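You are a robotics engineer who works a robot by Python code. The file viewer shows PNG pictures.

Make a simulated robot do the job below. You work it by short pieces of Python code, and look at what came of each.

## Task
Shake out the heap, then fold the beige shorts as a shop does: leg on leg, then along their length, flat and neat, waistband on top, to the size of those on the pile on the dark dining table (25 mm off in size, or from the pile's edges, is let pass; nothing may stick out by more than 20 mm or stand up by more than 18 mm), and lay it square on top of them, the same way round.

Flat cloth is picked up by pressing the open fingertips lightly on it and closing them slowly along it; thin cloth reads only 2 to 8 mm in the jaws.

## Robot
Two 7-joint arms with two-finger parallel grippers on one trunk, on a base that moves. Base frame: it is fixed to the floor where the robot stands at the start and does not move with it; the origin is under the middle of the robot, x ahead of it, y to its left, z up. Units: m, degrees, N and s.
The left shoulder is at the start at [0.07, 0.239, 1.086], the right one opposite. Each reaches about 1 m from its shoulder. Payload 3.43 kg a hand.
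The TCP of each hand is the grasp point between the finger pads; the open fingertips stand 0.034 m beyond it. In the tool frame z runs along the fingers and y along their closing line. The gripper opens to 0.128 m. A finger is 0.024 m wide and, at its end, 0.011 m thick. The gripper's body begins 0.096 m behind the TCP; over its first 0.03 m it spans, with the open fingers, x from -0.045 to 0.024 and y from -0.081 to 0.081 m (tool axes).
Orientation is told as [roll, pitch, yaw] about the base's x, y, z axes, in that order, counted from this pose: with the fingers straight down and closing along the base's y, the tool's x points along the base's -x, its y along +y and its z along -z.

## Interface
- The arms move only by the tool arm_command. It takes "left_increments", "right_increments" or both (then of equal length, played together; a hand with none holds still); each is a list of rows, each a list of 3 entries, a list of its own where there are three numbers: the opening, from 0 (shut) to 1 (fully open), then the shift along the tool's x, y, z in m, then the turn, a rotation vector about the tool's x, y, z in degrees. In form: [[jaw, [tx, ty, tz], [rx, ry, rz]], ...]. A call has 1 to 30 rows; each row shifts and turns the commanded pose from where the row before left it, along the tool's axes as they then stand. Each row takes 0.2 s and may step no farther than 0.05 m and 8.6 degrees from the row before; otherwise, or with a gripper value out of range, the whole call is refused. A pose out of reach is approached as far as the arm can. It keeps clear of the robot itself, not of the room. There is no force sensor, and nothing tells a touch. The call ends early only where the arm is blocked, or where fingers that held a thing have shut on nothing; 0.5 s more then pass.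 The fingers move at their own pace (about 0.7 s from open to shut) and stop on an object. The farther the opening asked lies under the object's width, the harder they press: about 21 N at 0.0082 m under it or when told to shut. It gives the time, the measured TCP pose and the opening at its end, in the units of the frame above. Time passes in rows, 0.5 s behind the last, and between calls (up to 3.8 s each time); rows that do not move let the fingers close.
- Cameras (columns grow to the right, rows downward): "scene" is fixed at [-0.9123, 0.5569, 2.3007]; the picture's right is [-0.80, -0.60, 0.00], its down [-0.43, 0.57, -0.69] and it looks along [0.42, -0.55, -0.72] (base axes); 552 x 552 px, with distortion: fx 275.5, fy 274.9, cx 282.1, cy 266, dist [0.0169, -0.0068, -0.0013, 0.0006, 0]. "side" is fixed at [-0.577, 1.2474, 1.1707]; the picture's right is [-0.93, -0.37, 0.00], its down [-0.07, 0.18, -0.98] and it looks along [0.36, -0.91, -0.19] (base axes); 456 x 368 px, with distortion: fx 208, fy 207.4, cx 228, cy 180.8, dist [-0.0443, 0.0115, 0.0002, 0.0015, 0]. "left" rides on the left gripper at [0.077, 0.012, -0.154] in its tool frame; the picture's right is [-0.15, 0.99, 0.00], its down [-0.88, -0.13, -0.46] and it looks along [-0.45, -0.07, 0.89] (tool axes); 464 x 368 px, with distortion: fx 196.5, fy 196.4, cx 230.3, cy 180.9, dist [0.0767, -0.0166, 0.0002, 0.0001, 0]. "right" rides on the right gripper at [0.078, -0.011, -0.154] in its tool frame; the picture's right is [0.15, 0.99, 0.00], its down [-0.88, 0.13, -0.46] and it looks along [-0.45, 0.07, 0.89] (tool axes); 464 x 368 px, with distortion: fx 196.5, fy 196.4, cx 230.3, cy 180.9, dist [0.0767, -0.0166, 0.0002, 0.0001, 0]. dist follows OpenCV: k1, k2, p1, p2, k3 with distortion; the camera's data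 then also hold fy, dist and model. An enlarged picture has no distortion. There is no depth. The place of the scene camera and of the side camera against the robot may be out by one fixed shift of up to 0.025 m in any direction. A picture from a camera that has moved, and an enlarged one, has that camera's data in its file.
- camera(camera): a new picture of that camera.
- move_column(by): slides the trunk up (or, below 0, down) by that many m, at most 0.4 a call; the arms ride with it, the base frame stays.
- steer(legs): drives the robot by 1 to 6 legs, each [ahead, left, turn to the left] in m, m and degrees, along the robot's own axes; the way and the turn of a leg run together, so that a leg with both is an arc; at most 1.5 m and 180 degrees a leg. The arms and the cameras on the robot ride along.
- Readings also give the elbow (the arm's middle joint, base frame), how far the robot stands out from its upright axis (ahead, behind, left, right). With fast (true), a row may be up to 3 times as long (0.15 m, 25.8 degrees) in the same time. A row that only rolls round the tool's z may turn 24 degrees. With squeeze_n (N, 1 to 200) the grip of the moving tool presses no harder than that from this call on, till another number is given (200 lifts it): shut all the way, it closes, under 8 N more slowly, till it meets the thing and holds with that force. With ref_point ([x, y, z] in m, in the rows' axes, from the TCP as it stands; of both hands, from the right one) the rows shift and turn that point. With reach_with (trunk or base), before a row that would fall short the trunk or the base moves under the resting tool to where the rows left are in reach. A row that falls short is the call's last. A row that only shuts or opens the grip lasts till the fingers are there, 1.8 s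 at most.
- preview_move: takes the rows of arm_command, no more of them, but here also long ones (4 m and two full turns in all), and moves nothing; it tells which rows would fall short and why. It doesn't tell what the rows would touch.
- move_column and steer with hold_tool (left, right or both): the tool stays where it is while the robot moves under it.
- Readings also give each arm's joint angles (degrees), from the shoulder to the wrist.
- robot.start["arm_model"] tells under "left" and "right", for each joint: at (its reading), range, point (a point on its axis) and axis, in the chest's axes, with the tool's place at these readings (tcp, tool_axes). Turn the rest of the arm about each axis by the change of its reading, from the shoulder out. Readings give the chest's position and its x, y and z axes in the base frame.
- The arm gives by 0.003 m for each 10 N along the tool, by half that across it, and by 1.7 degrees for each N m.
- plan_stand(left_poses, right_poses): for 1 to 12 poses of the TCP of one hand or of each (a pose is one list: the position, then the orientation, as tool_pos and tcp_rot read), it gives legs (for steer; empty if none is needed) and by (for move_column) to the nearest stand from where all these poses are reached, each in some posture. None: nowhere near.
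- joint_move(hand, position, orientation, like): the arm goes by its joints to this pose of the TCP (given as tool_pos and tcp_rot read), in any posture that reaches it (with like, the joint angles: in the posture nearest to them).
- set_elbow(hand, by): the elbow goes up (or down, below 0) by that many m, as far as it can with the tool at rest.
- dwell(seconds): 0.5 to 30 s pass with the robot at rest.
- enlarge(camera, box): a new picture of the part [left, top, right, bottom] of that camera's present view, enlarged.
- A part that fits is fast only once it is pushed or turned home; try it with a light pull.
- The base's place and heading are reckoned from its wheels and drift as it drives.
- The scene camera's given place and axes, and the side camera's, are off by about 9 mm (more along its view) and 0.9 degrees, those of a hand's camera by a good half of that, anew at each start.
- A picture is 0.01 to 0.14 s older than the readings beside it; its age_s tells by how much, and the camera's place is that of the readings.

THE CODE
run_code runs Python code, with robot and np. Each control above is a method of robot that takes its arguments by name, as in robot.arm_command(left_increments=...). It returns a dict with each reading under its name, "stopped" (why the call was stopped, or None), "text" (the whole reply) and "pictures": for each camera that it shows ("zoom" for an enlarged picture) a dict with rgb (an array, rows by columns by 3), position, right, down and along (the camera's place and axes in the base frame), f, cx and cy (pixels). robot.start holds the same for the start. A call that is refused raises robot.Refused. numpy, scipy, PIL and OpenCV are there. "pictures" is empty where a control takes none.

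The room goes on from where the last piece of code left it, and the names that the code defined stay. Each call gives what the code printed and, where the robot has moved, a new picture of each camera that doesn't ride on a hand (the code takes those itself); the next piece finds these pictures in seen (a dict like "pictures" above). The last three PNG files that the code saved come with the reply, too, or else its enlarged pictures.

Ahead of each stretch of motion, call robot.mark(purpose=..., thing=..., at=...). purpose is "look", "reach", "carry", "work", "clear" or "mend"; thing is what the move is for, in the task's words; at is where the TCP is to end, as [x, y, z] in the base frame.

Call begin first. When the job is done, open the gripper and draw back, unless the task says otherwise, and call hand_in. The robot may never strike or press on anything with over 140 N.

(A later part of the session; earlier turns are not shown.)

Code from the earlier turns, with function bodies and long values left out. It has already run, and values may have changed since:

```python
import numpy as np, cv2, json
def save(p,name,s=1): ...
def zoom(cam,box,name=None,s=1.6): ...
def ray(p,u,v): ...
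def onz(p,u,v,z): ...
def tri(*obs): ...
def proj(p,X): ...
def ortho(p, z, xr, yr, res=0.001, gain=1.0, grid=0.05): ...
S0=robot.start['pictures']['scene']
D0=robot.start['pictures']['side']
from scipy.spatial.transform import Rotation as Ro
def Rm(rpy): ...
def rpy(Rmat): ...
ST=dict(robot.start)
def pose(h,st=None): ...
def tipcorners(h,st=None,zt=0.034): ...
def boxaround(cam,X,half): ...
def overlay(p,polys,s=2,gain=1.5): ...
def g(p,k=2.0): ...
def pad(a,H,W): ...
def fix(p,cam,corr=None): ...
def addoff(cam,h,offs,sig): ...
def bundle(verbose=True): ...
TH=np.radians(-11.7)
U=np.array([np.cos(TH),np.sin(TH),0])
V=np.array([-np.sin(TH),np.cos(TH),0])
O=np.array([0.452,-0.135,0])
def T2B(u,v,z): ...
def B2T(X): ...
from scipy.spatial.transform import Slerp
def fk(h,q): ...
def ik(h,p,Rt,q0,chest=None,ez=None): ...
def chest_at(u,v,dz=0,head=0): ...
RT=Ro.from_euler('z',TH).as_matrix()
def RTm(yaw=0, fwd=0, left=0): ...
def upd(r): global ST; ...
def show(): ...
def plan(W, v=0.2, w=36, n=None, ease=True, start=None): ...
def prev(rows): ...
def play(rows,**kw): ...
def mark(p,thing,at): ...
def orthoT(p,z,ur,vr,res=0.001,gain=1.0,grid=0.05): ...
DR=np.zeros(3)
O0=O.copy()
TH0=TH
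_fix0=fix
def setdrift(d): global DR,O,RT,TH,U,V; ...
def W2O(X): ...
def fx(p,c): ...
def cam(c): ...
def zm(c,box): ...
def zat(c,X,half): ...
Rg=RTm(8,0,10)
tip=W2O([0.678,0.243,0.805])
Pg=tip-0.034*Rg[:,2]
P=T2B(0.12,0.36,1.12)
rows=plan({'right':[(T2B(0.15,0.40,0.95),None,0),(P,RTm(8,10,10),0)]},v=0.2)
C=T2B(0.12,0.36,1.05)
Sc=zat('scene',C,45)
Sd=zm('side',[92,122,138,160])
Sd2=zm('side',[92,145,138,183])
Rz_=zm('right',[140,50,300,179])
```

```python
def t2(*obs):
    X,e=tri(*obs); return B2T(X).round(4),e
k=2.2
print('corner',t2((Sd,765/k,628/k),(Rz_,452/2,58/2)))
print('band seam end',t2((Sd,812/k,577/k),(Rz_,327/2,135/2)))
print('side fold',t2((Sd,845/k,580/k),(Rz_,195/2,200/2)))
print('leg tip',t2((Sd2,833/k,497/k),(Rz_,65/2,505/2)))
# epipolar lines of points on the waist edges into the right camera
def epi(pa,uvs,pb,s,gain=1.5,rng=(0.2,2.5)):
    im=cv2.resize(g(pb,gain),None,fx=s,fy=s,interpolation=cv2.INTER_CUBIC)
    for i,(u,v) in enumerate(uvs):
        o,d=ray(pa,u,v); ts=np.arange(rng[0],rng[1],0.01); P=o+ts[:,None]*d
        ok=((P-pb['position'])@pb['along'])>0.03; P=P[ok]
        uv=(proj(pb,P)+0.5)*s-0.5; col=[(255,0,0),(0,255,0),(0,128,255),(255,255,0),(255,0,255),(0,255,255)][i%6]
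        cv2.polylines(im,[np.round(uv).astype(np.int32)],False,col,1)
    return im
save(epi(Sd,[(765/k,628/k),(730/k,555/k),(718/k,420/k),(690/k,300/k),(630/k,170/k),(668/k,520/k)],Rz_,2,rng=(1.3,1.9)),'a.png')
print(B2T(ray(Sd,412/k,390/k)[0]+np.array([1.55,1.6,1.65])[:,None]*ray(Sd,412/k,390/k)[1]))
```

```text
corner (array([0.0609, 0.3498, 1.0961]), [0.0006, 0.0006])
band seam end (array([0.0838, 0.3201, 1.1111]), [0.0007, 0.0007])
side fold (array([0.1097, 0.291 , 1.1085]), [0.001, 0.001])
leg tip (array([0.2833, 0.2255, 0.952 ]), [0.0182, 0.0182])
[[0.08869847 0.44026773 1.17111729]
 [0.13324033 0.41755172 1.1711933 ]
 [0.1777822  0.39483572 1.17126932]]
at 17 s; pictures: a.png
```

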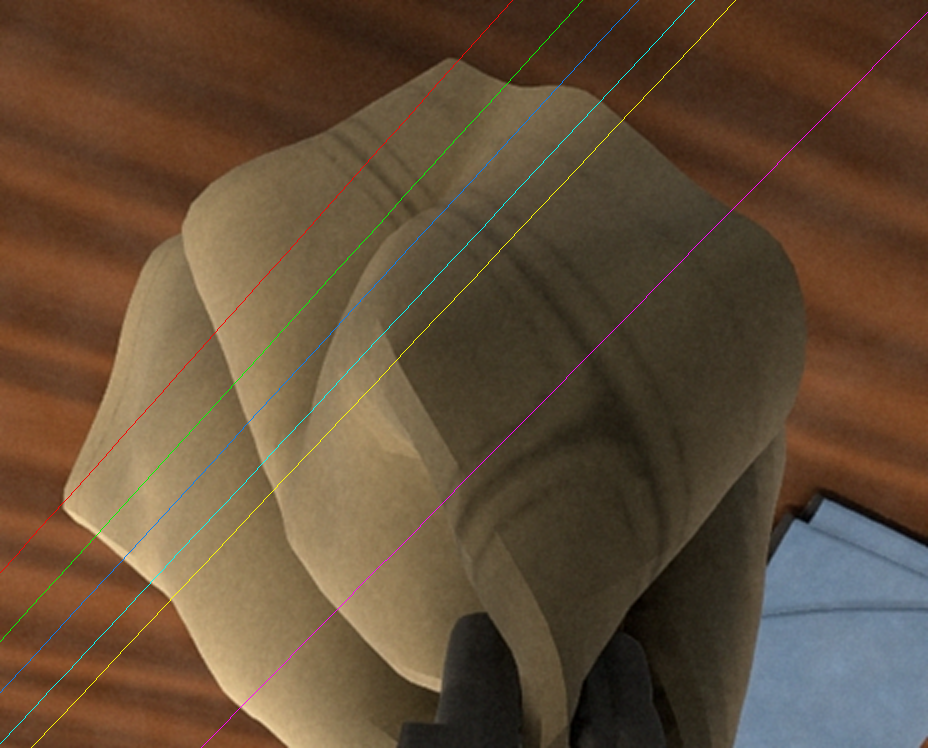

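```python
def Rdir(zd,xh):
    z=RT@np.array(zd,float); z/=np.linalg.norm(z); x=RT@np.array(xh,float); x-=z*(x@z); x/=np.linalg.norm(x)
    return np.stack([x,np.cross(z,x),z],1)
def yawT(a): return Ro.from_euler('z',a,degrees=True).as_matrix()
def simq(h,rows,st=None):
    st=st or ST; p,Rr=pose(h,st); q=np.array(st[h+'_joint angles']); out=[]
    for j,t,r in rows:
        p=p+Rr@np.array(t); Rr=Rr@Ro.from_rotvec(np.radians(r)).as_matrix(); q,e,a,P=ik(h,p,Rr,q); out.append((q,e,a,B2T(P[3]).round(2)))
    return out
pr,Rr=pose('right'); tipR=pr+0.03*Rr[:,2]
Y=yawT(-25); tipN=tipR+0.02*U
Rr2=Y@Rr; pr2=tipN-0.03*Rr2[:,2]
cN=tipN+Y@(T2B(0.061,0.350,1.096)-tipR); print('corner after',B2T(cN))
dl=np.array([0.22,-0.97,-0.15]); Rl=Rdir(dl,[0,0,1]); pl=cN+[0,0,0.02]-0.12*Rl[:,2]
rows=plan({'left':[(pl,Rl,0.5)],'right':[(pr2,Rr2,0)]},w=40); r=prev(rows)
for o in simq('left',rows['left'])[::3]: print(o)
print(B2T(pl))
```

```text
corner after [0.08154963 0.37852244 1.096     ]
17 rows; every row is in reach
(array([ 137. ,   57.5, -120.6,  100. ,  -62.3,   96.4, -140.1]), 0.0, 0.0, array([-0.18,  0.97,  1.46]))
(array([ 131.9,   57. , -121.2,   98.1,  -48.3,   90.1, -125.9]), 0.0, 0.0, array([-0.16,  0.97,  1.44]))
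(array([ 126.4,   59. , -121.9,  100.6,  -36.4,   78.8, -113.6]), 0.0, 0.0, array([-0.16,  0.97,  1.42]))
(array([ 120.2,   62.3, -122.6,  107.1,  -26.2,   62.2, -104.4]), 0.0, 0.0, array([-0.16,  0.99,  1.38]))
(array([ 111.1,   65.2, -121.8,  116.4,  -15.2,   41.1, -101.3]), 0.0, 0.0, array([-0.17,  1.  ,  1.34]))
(array([  89.6,   66.3, -108.5,  126.6,    2.2,   17.4, -109.7]), 0.0, 0.0, array([-0.17,  1.  ,  1.27]))
[0.05530403 0.4942417  1.13389473]
at 17 s; pictures: scene, side
```

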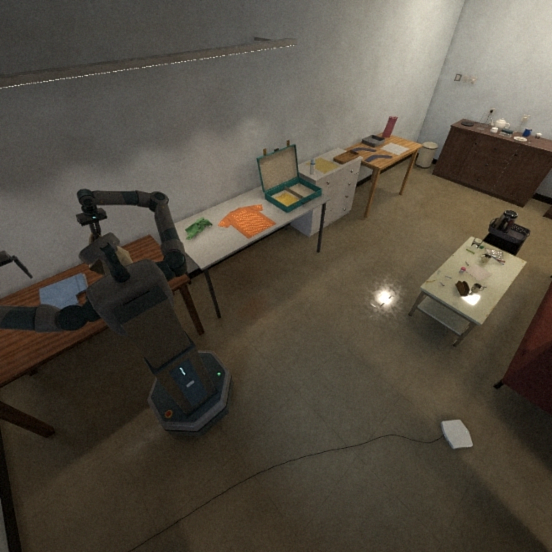

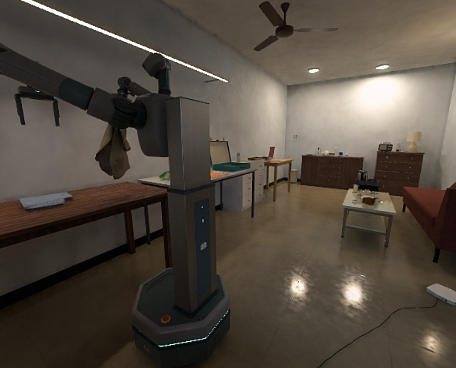

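```python
mark('reach','beige shorts',pl)
play(rows); show()
Lc=cam('left'); save(g(Lc,2.2),'a.png',2)
Sd=zat('side',cN+[0,0,0.04],23); save(g(Sd,2.4),'b.png',2.2)
Rz_=zm('right',[140,50,300,179]); save(g(Rz_,1.5),'c.png',2)
```

```text
left uvz [0.0533 0.4937 1.1355] xyz [0.6023, 0.3306, 1.1355] [-1.1, 81.4, 90.0] w 0.0631 q [82.7, 66.4, -102.7, 129.0, 4.2, 13.0, -111.7]
right uvz [0.1375 0.3606 1.3195] xyz [0.6578, 0.1832, 1.3195] [9.3, -11.2, -30.2] w 0.0083 q [110.1, 20.2, -75.9, 98.5, -80.5, 99.8, -81.6]
t 22.3 base [0.0938, 0.3249, -12.0] chest [0.1013, 0.3228, 1.2898] stopped None
at 23 s; pictures: scene, side, a.png, b.png, c.png
```

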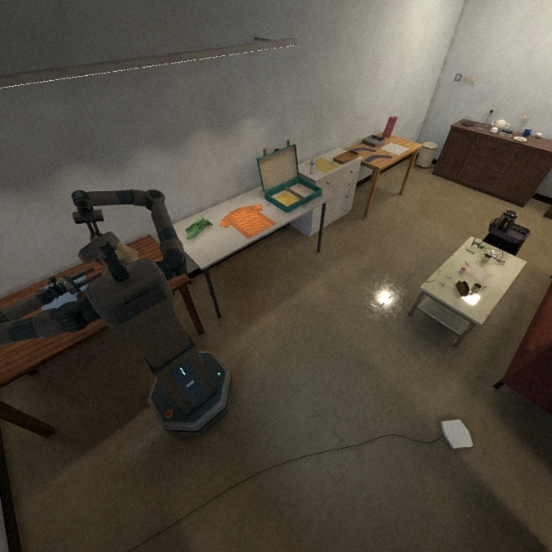

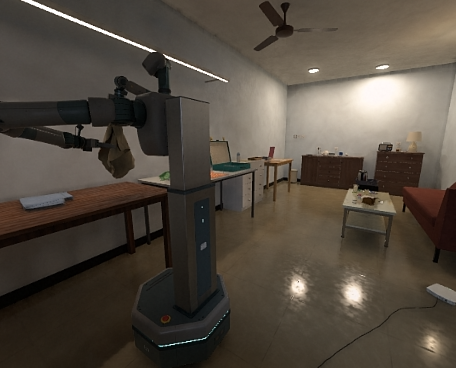

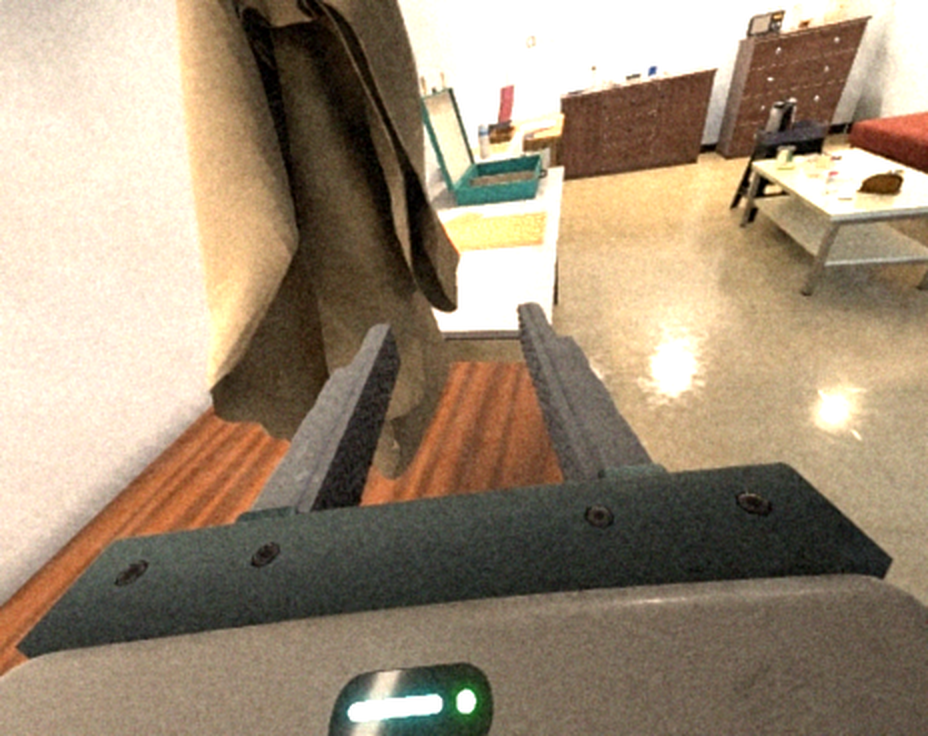

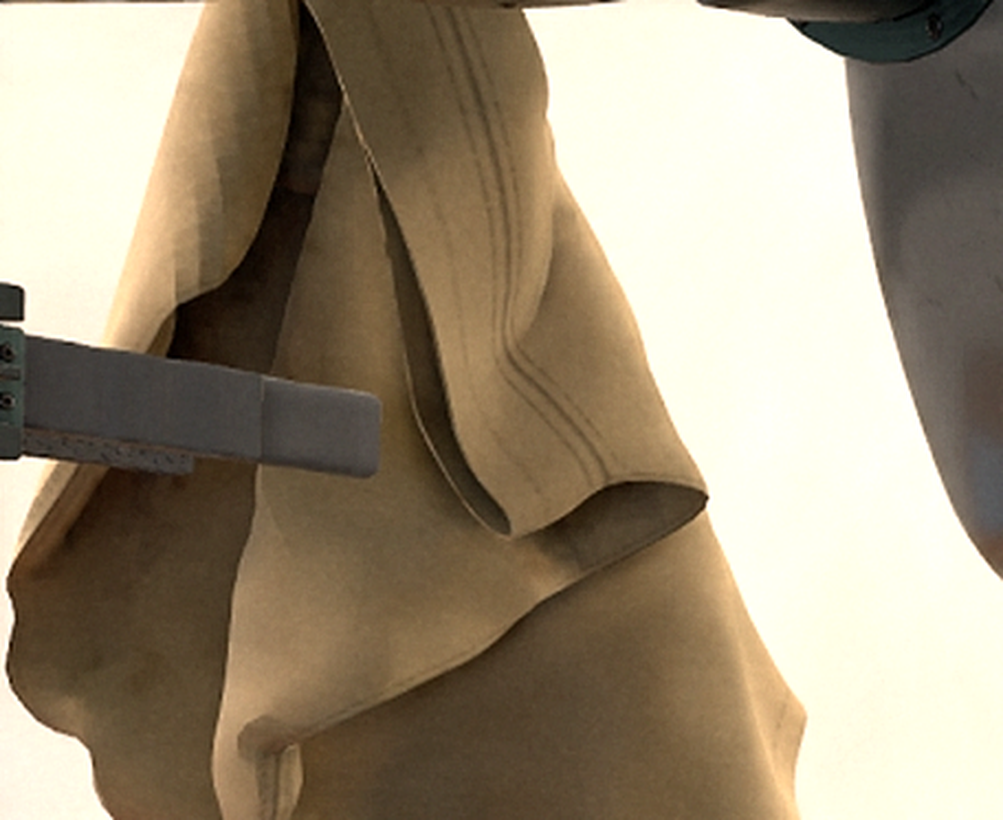

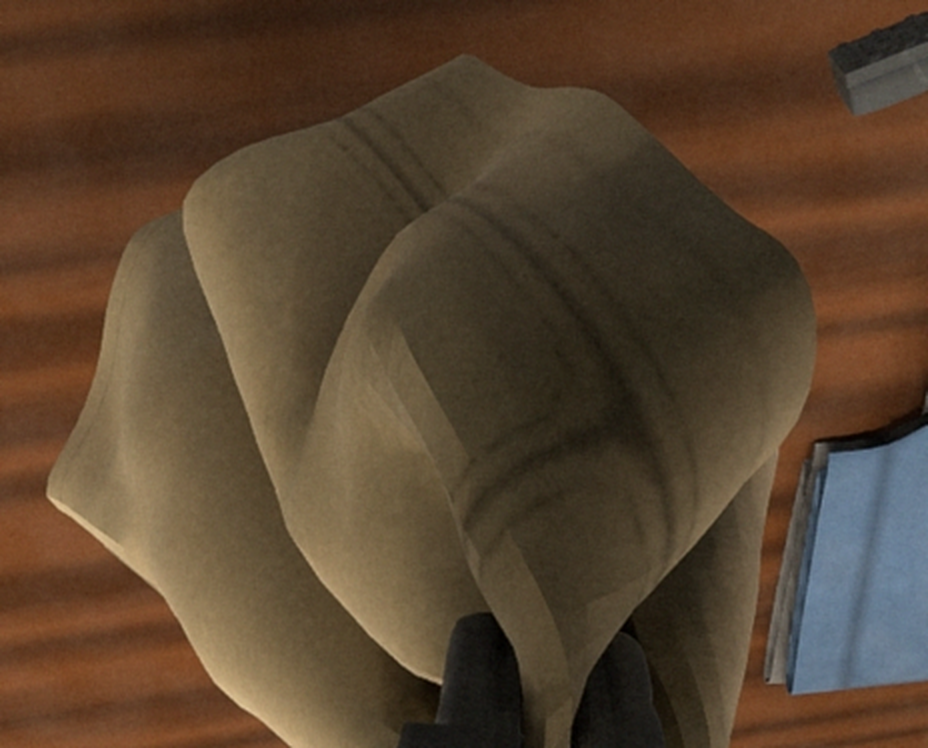

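```python
Lz=zm('left',[140,60,280,173]); save(g(Lz,3.0),'a.png',2)
print('corner',t2((Sd,511/k,537/k),(Rz_,466/2,55/2)))
print('band seam end',t2((Sd,602/k,485/k),(Rz_,343/2,120/2)))
print('side fold',t2((Sd,707/k,495/k),(Rz_,188/2,195/2)))
save(epi(Sd,[(511/k,537/k),(470/k,470/k),(445/k,400/k),(415/k,410/k),(455/k,485/k),(707/k,495/k)],Lz,2,3.0,rng=(1.3,1.9)),'b.png')
```

```text
corner (array([0.0802, 0.3816, 1.0953]), [0.0011, 0.0011])
band seam end (array([0.0866, 0.3465, 1.1104]), [0.0013, 0.0013])
side fold (array([0.0986, 0.3023, 1.1054]), [0.0004, 0.0004])
at 23 s; pictures: a.png, b.png
```

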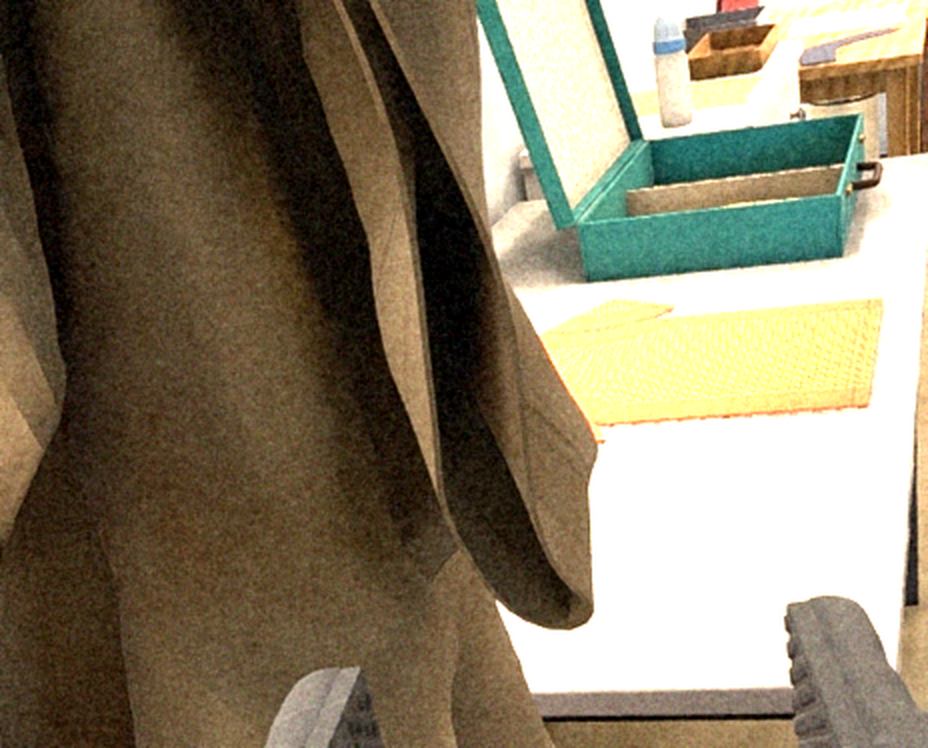

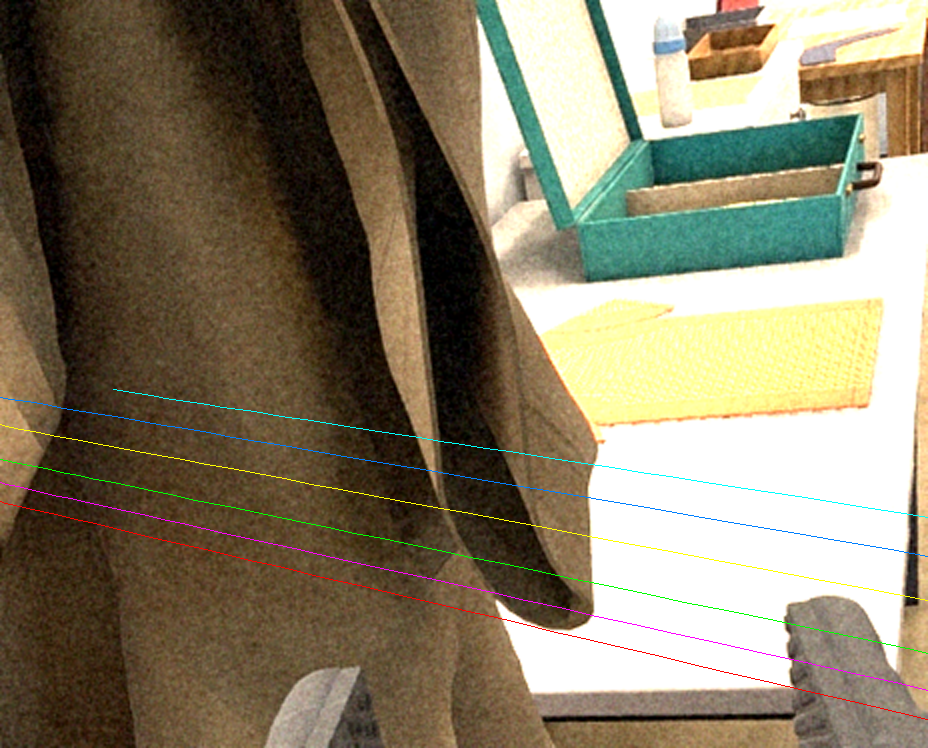

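```python
print('corner',t2((Sd,511/k,537/k),(Lz,565/2,627/2)))
print('back',t2((Sd,415/k,410/k),(Lz,445/2,510/2)),t2((Sd,455/k,485/k),(Lz,492/2,590/2)))
print('front',t2((Sd,445/k,400/k),(Lz,527/2,487/2)),t2((Sd,470/k,470/k),(Lz,556/2,575/2)))
Rl=Rdir([0.18,-0.98,0.17],[0,0,1]); tip=T2B(0.090,0.348,1.125); pg=tip-0.034*Rl[:,2]
rows=plan({'left':[(pg-0.06*Rl[:,2],Rl,0.4),(pg,Rl,0.4)]},v=[0.15,0.1],w=30); r=prev(rows)
if 'every row is in reach' in r['text']:
    mark('reach','beige shorts',pg); play(rows); show()
    Sd=zat('side',cN+[0,0,0.04],23); save(g(Sd,2.4),'b.png',2.2)
    Lz=zm('left',[150,80,310,209]); save(g(Lz,3.0),'a.png',2)
    Rz_=zm('right',[140,30,300,159]); save(g(Rz_,1.5),'c.png',2)
```

```text
corner (array([0.0919, 0.3734, 1.0951]), [0.0007, 0.0007])
back (array([0.1055, 0.3935, 1.1348]), [0.0002, 0.0002]) (array([0.103 , 0.3842, 1.1113]), [0.0002, 0.0002])
front (array([0.0877, 0.3933, 1.1382]), [0.0, 0.0]) (array([0.0868, 0.3879, 1.1163]), [0.0001, 0.0001])
8 rows; every row is in reach
left uvz [0.0843 0.3805 1.1193] xyz [0.6097, 0.2135, 1.1193] [179.9, 80.2, -91.4] w 0.0512 q [51.5, 46.5, -74.8, 117.8, 12.1, 15.2, -130.5]
right uvz [0.1376 0.3603 1.3195] xyz [0.6578, 0.1829, 1.3195] [9.3, -11.2, -30.2] w 0.0083 q [110.1, 20.1, -75.9, 98.5, -80.4, 99.8, -81.5]
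t 24.7 base [0.0938, 0.3249, -12.0] chest [0.1015, 0.3221, 1.2898] stopped None
at 26 s; pictures: scene, side, b.png, a.png, c.png
```

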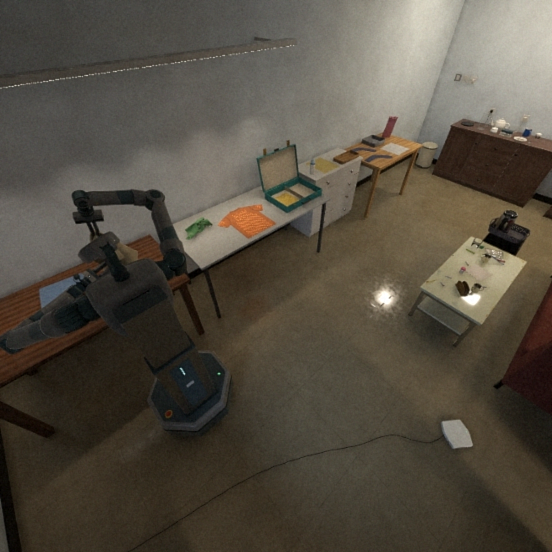

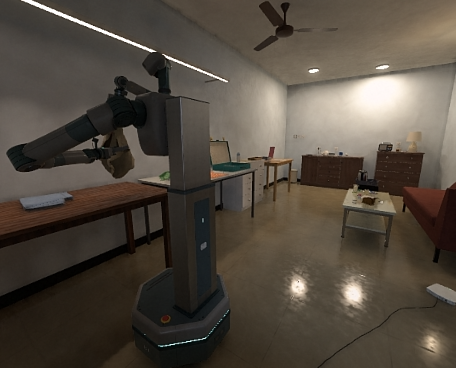

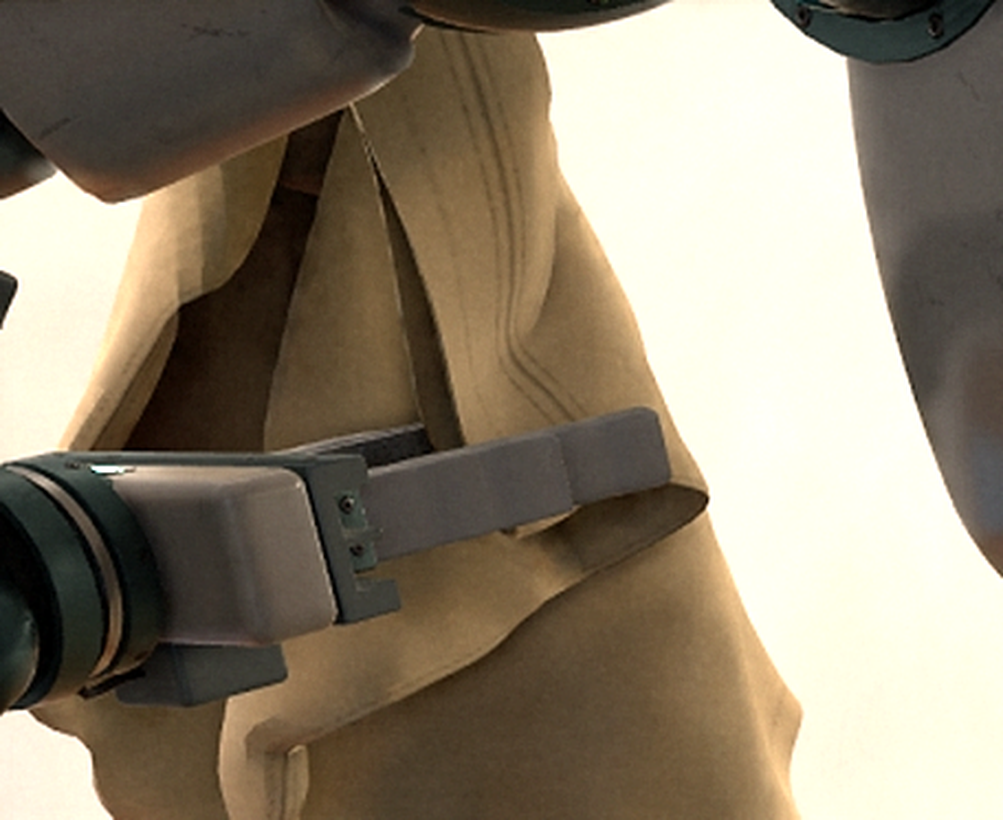

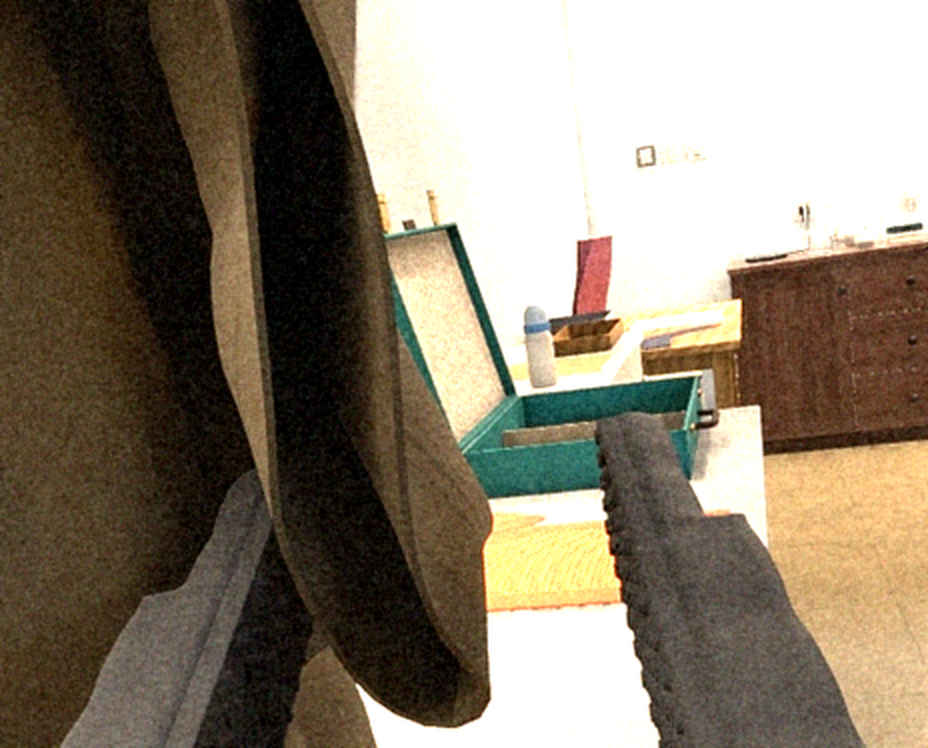

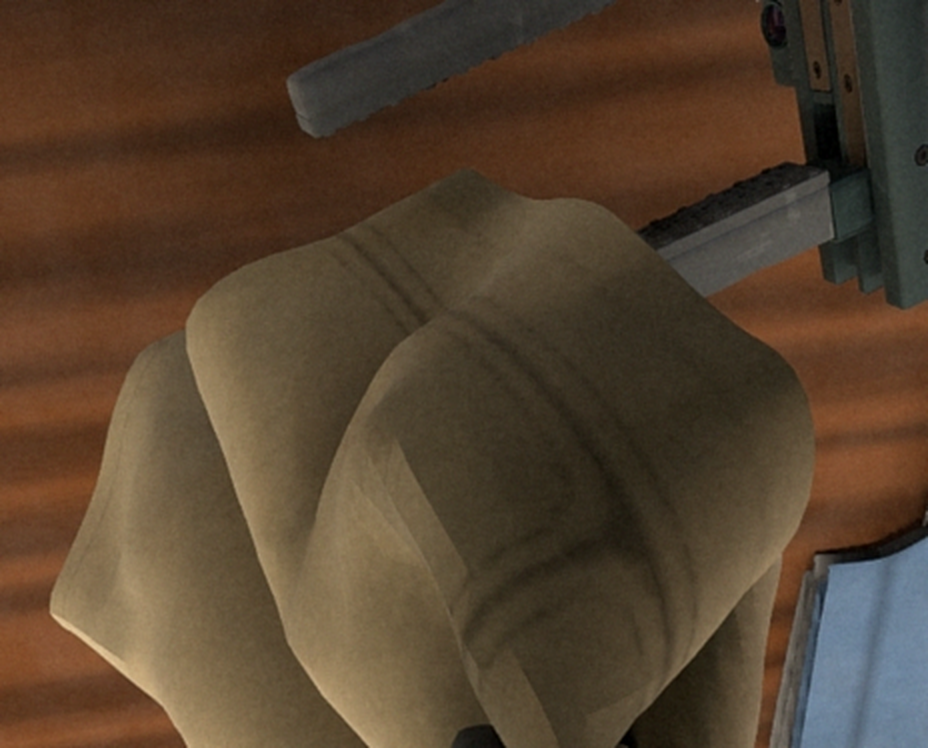

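```python
play({'left':[[0.2,[0,-0.002,0],[0,0,0]],[0.0,[0,0,0],[0,0,0]]]}); show()
def tcp(u,v,z,Rr,back=0.034): return T2B(u,v,z)-back*Rr[:,2]
Ra=Rdir([0.2,-0.75,-0.6],[0,-0.6,0.8]); Rb=Rdir([0.3,-0.35,-0.88],[0,-1,0]); Rc=RTm(90,20,10)
pr,Rr=pose('right')
Rr3=Rdir([0.3,0.95,-0.1],[0,0,1])
Rmid=Slerp([0,1],Ro.from_matrix([Rr,Rr3]))(0.35).as_matrix()
W={'left':[(tcp(0.07,0.49,1.24,Ra),Ra,0),(tcp(0.08,0.50,1.28,Rb),Rb,0),(tcp(0.08,0.50,1.36,Rc),Rc,0),(tcp(0.08,0.50,1.37,Rc),Rc,0)],
   'right':[(pr,Rr,0),(pr-0.02*V+[0,0,0.01],Rr,0.5),(T2B(0.12,0.17,1.28),Rmid,0.5),(T2B(0.04,0.16,1.08),Rr3,0.5)]}
rows=plan(W,w=40); r=prev(rows)
for h in rows:
    for o in simq(h,rows[h])[::4]: print(h,o)
```

```text
left uvz [0.0859 0.3808 1.1195] xyz [0.6113, 0.2135, 1.1195] [179.3, 80.2, -91.9] w 0.0043 q [52.4, 46.6, -75.9, 117.6, 15.0, 15.5, -133.0]
right uvz [0.1376 0.3603 1.3195] xyz [0.6578, 0.1829, 1.3195] [9.3, -11.2, -30.2] w 0.0083 q [110.1, 20.1, -75.8, 98.5, -80.4, 99.8, -81.5]
t 33.8 base [0.0938, 0.3249, -12.0] chest [0.1015, 0.3222, 1.2897] stopped None
26 rows; every row is in reach
left (array([  58. ,   50.2,  -79.7,  119.8,   14.9,   14.1, -129.7]), 0.0, 0.0, array([-0.11,  0.93,  1.14]))
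left (array([ 136.7,   55.6, -142.5,  128.8,    2.8,   16.6,  -93.1]), 0.0, 0.0, array([-0.17,  0.96,  1.46]))
left (array([ 156. ,   39.9, -144. ,  124.5,  -37.5,   32. ,  -45.6]), 0.0, 0.0, array([-0.2 ,  0.88,  1.59]))
left (array([ 165.4,   21. , -142.5,  115.9,  -39.3,   49.3,  -39.9]), 0.0, 0.0, array([-0.24,  0.76,  1.68]))
left (array([ 167. ,   11.1, -139.3,  108. ,  -41.3,   64.4,  -37. ]), 0.0, 0.0, array([-0.25,  0.68,  1.7 ]))
left (array([ 167. ,   11.4, -138.8,  107.3,  -41.2,   65.4,  -37.3]), 0.0, 0.0, array([-0.25,  0.68,  1.7 ]))
left (array([ 167. ,   11.5, -138.7,  107. ,  -41.2,   65.8,  -37.4]), 0.0, 0.0, array([-0.25,  0.68,  1.7 ]))
right (array([109.9,  19.8, -76.1,  97.7, -80.7,  99.8, -82.1]), 0.0, 0.0, array([0.02, 0.03, 1.44]))
right (array([109.9,  19.8, -76.1,  97.7, -80.7,  99.8, -82.1]), 0.0, 0.0, array([0.02, 0.03, 1.44]))
right (array([110.3,  20.6, -75.7,  97.6, -80.2, 100.3, -82.8]), 0.0, 0.0, array([0.01, 0.02, 1.44]))
right (array([104.5,  35.6, -70.7, 101.2, -72.8,  95.8, -79.9]), 0.0, 0.0, array([-0.02, -0.08,  1.39]))
right (array([ 90.7,  56.9, -65.4, 106.8, -59.9,  81. , -75.6]), 0.0, 0.0, array([-0.11, -0.2 ,  1.31]))
right (array([ 71.7,  70.7, -65.3, 116.4, -47.2,  54.1, -74.1]), 0.0, 0.0, array([-0.21, -0.25,  1.25]))
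right (array([  40. ,   76.8,  -61.2,  121.3,  -15. ,   30.3, -102.3]), 0.0, 0.0, array([-0.28, -0.27,  1.2 ]))
at 34 s; pictures: scene, side
```

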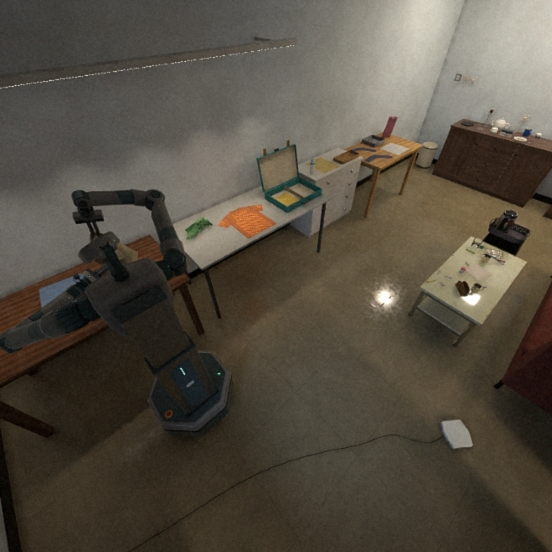

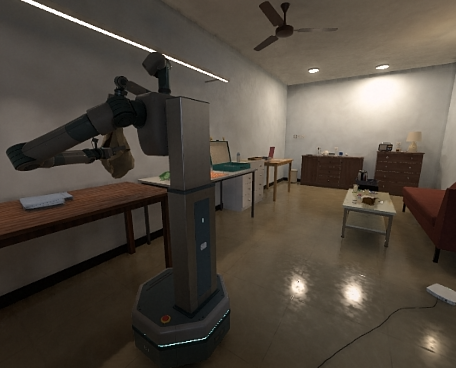

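```python
mark('work','beige shorts',W['left'][-1][0])
play(rows); show()
C=T2B(0.08,0.45,1.08)
Sd=zat('side',C,55); save(g(Sd,2.0),'b.png',2.2)
Rc_=cam('right'); save(g(Rc_,1.5),'a.png',2)
Lc=cam('left'); save(g(Lc,1.8),'c.png',2)
```

```text
left uvz [0.0686 0.4945 1.4016] xyz [0.6175, 0.3283, 1.4016] [-19.9, -10.1, 78.4] w 0.0043 q [151.4, 23.0, -114.7, 107.2, -58.2, 84.1, -21.4]
right uvz [0.0389 0.1605 1.0802] xyz [0.5206, 0.0073, 1.0802] [-1.7, 84.3, -121.2] w 0.0638 q [33.9, 76.7, -58.2, 122.2, -9.6, 28.4, -107.6]
t 40.9 base [0.0938, 0.3249, -12.0] chest [0.0994, 0.3202, 1.2902] stopped None
at 42 s; pictures: scene, side, b.png, a.png, c.png
```

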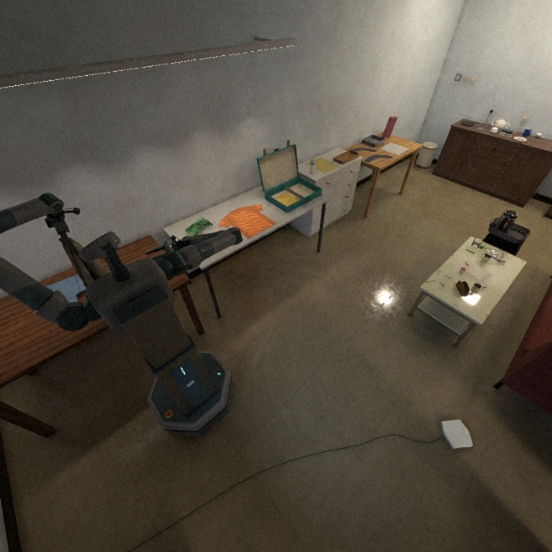

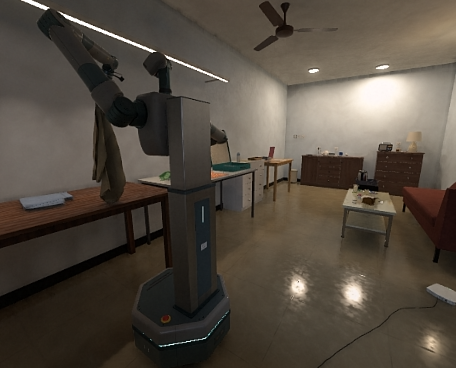

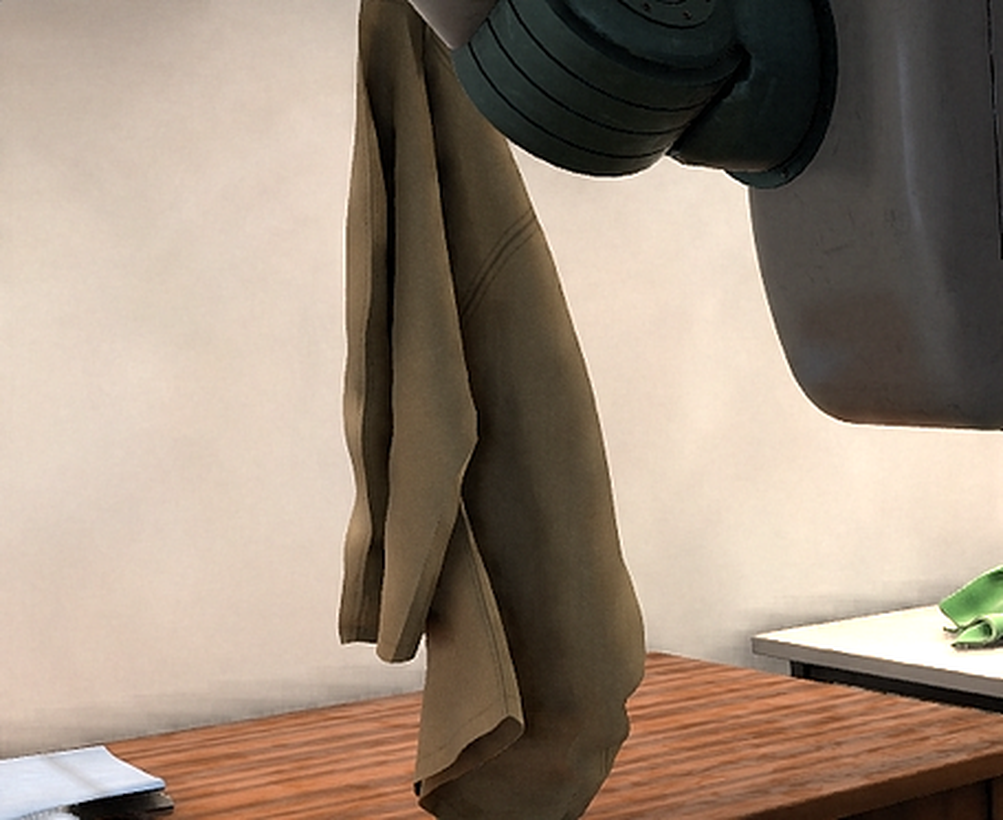

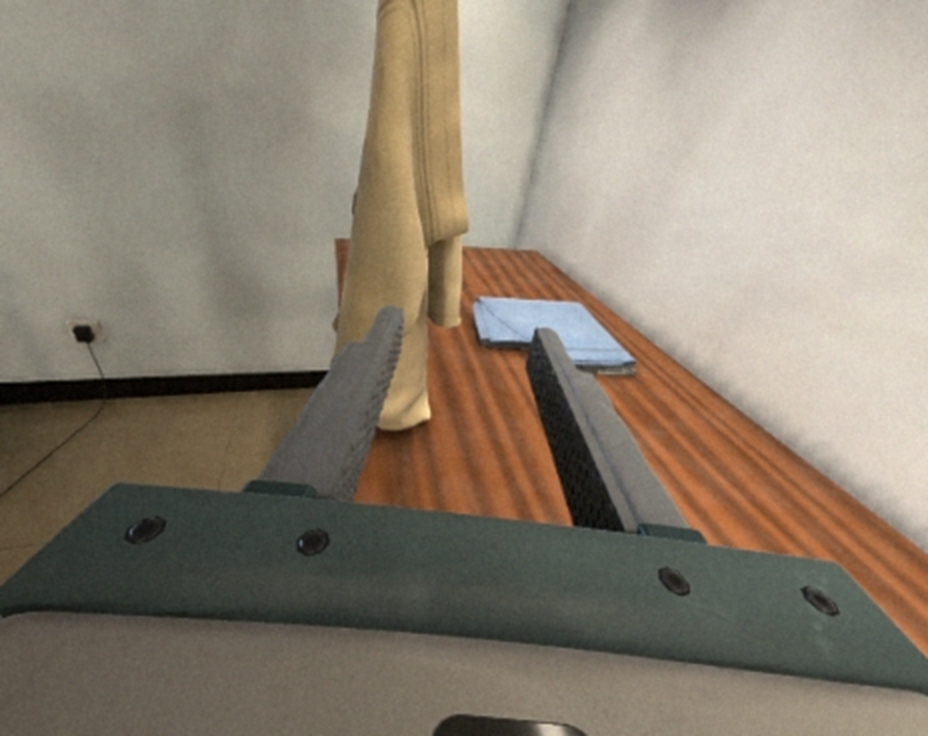

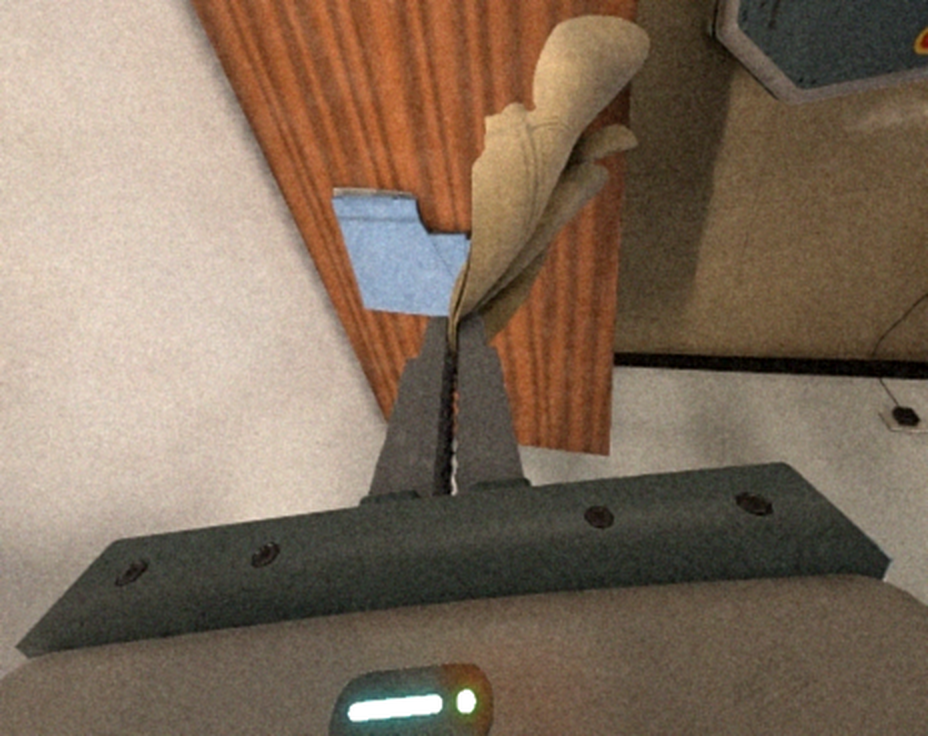

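```python
Rz_=zm('right',[170,60,270,141]); save(g(Rz_,1.4),'a.png',2)
Lz=zm('left',[210,0,330,97]); save(g(Lz,1.8),'b.png',2)
Sc=zat('scene',T2B(0.1,0.42,1.1),25); save(g(Sc,1.8),'c.png',1.6)
```

```text
at 46 s; pictures: a.png, b.png, c.png
```

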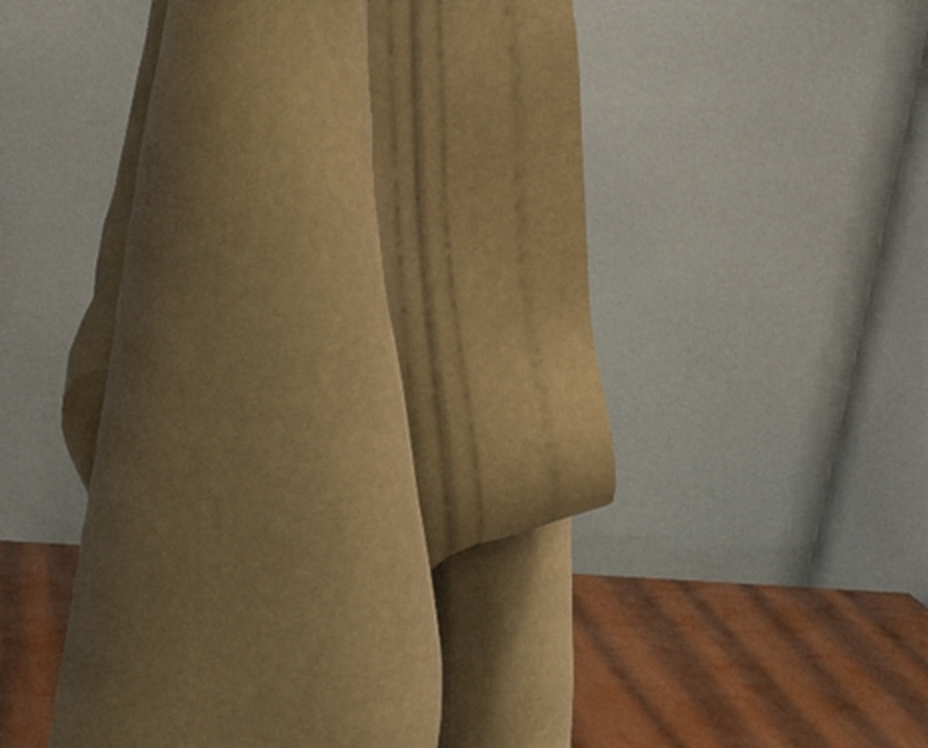

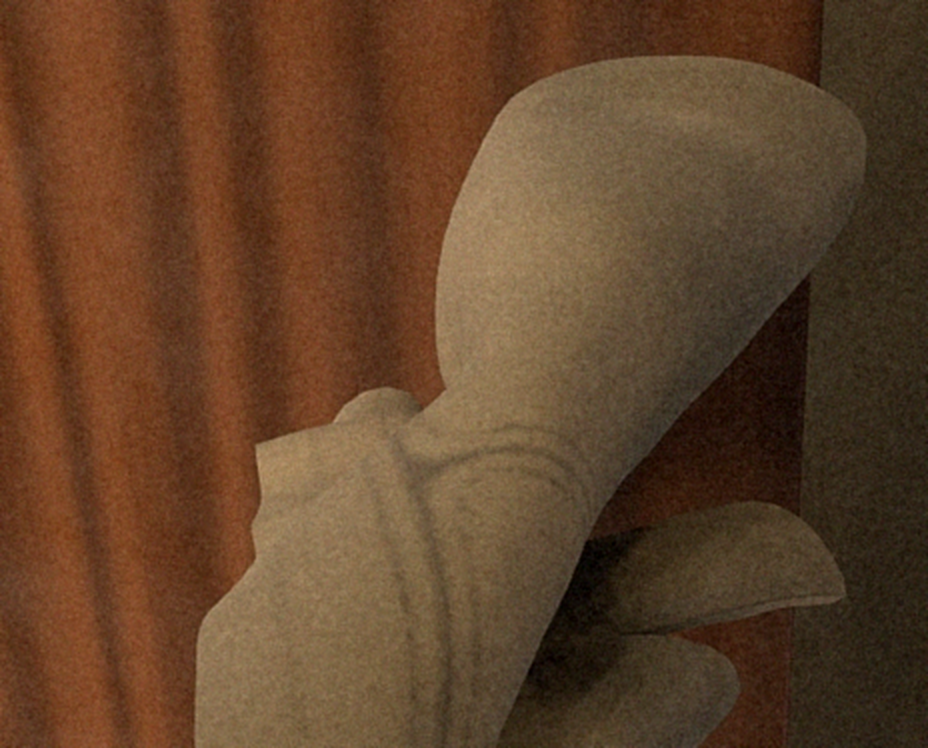

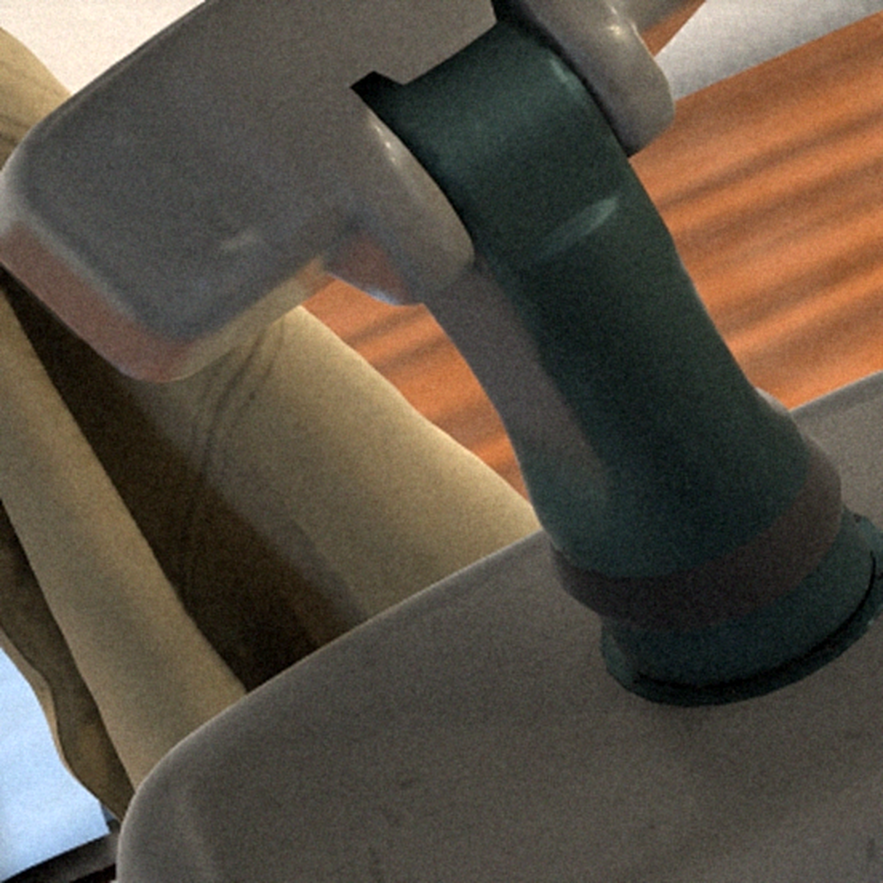

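```python
c2,e=tri((Rz_,614/2,500/2),(Lz,256/2,443/2)); print(B2T(c2),e)
b2=onz(Lz,333/2,424/2,c2[2]+0.005); print(B2T(b2))
pl,Rl=pose('left'); tipL=pl+0.03*Rl[:,2]; print('dist',np.linalg.norm(c2-tipL))
Y=yawT(-85); tipN=tipL+0.02*U
Rl2=Y@Rl; pl2=tipN-0.03*Rl2[:,2]
cN=tipN+Y@(c2-tipL); d=Y@(b2-c2); d[2]=0; d/=np.linalg.norm(d); print('corner after',B2T(cN),'dir',d@U,d@V)
Rr=Rdir([d@U,d@V,-0.05],[0,0,1]); pr=cN+[0,0,0.028]-0.12*Rr[:,2]; print(B2T(pr))
rows=plan({'left':[(pl2,Rl2,0)],'right':[(pr,Rr,0.4)]},w=32); r=prev(rows)
for h in rows:
    for o in simq(h,rows[h])[::-6][::-1]: print(h,o)
```

```text
[0.14034015 0.44418818 1.0644    ] [0.0004, 0.0004]
[0.11829643 0.44269323 1.0694    ]
dist 0.32028394452263376
corner after [0.04914924 0.43338829 1.0644    ] dir -0.1543604977961657 0.9880145933740654
[0.06764939 0.31497447 1.09839251]
15 rows; every row is in reach
left (array([ 148.7,   27.4, -111.7,  108.8,  -61.1,   81.9,  -35.1]), 0.0, 0.0, array([-0.15,  0.79,  1.62]))
left (array([ 140.9,   36.5, -103.2,  108.9,  -61.7,   78.9,  -72.8]), 0.0, 0.0, array([-0.13,  0.85,  1.57]))
left (array([ 131.8,   40.3,  -95.3,  103. ,  -56.1,   81.6, -110.8]), 0.0, 0.0, array([-0.11,  0.87,  1.52]))
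right (array([  40.2,   71.9,  -62.3,  120. ,  -15.7,   30.8, -100.9]), 0.0, 0.0, array([-0.26, -0.26,  1.18]))
right (array([ 50.2,  61. , -68.3, 114.4, -22.7,  37.8, -92.6]), 0.0, 0.0, array([-0.19, -0.22,  1.15]))
right (array([ 56.2,  50.3, -71.5, 107.1, -24.9,  45.4, -89.5]), 0.0, 0.0, array([-0.12, -0.17,  1.13]))
at 46 s; pictures: scene, side
```

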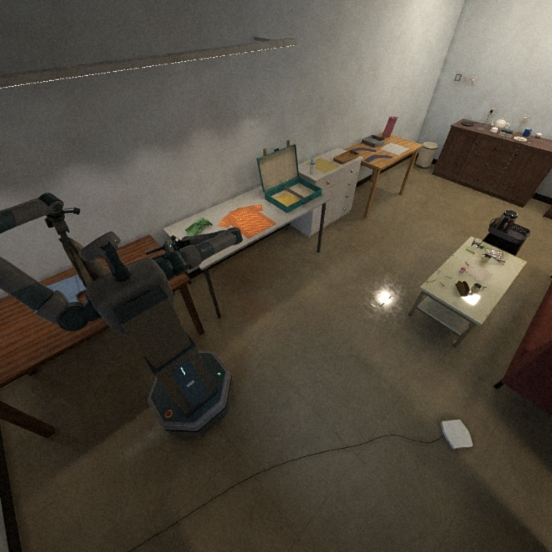

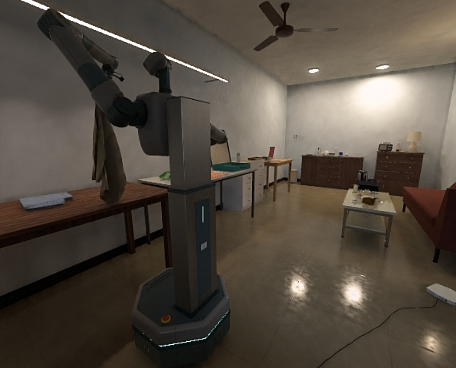

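```python
up=np.array([0,0,0.015]); cN=cN+up
rows=plan({'left':[(pl2+up,Rl2,0)],'right':[(pr+up,Rr,0.4)]},w=32)
mark('reach','beige shorts',pr+up); play(rows); show()
Rz_=zat('right',cN,55); save(g(Rz_,1.4),'a.png',2)
Lz=zm('left',[210,0,330,97]); save(g(Lz,1.8),'b.png',2)
Sd=zat('side',cN,30); save(g(Sd,2.0),'c.png',2)
```

```text
left uvz [0.093  0.5082 1.4168] xyz [0.6441, 0.3368, 1.4168] [-19.8, -10.2, -6.5] w 0.0043 q [133.0, 39.3, -94.0, 101.6, -55.2, 83.4, -110.2]
right uvz [0.0679 0.3147 1.1132] xyz [0.5803, 0.1524, 1.1132] [2.6, 87.0, -90.1] w 0.0519 q [56.7, 51.1, -70.0, 109.0, -25.8, 45.1, -87.1]
t 50.0 base [0.0938, 0.3249, -12.0] chest [0.1008, 0.321, 1.2903] stopped None
at 51 s; pictures: scene, side, a.png, b.png, c.png
```

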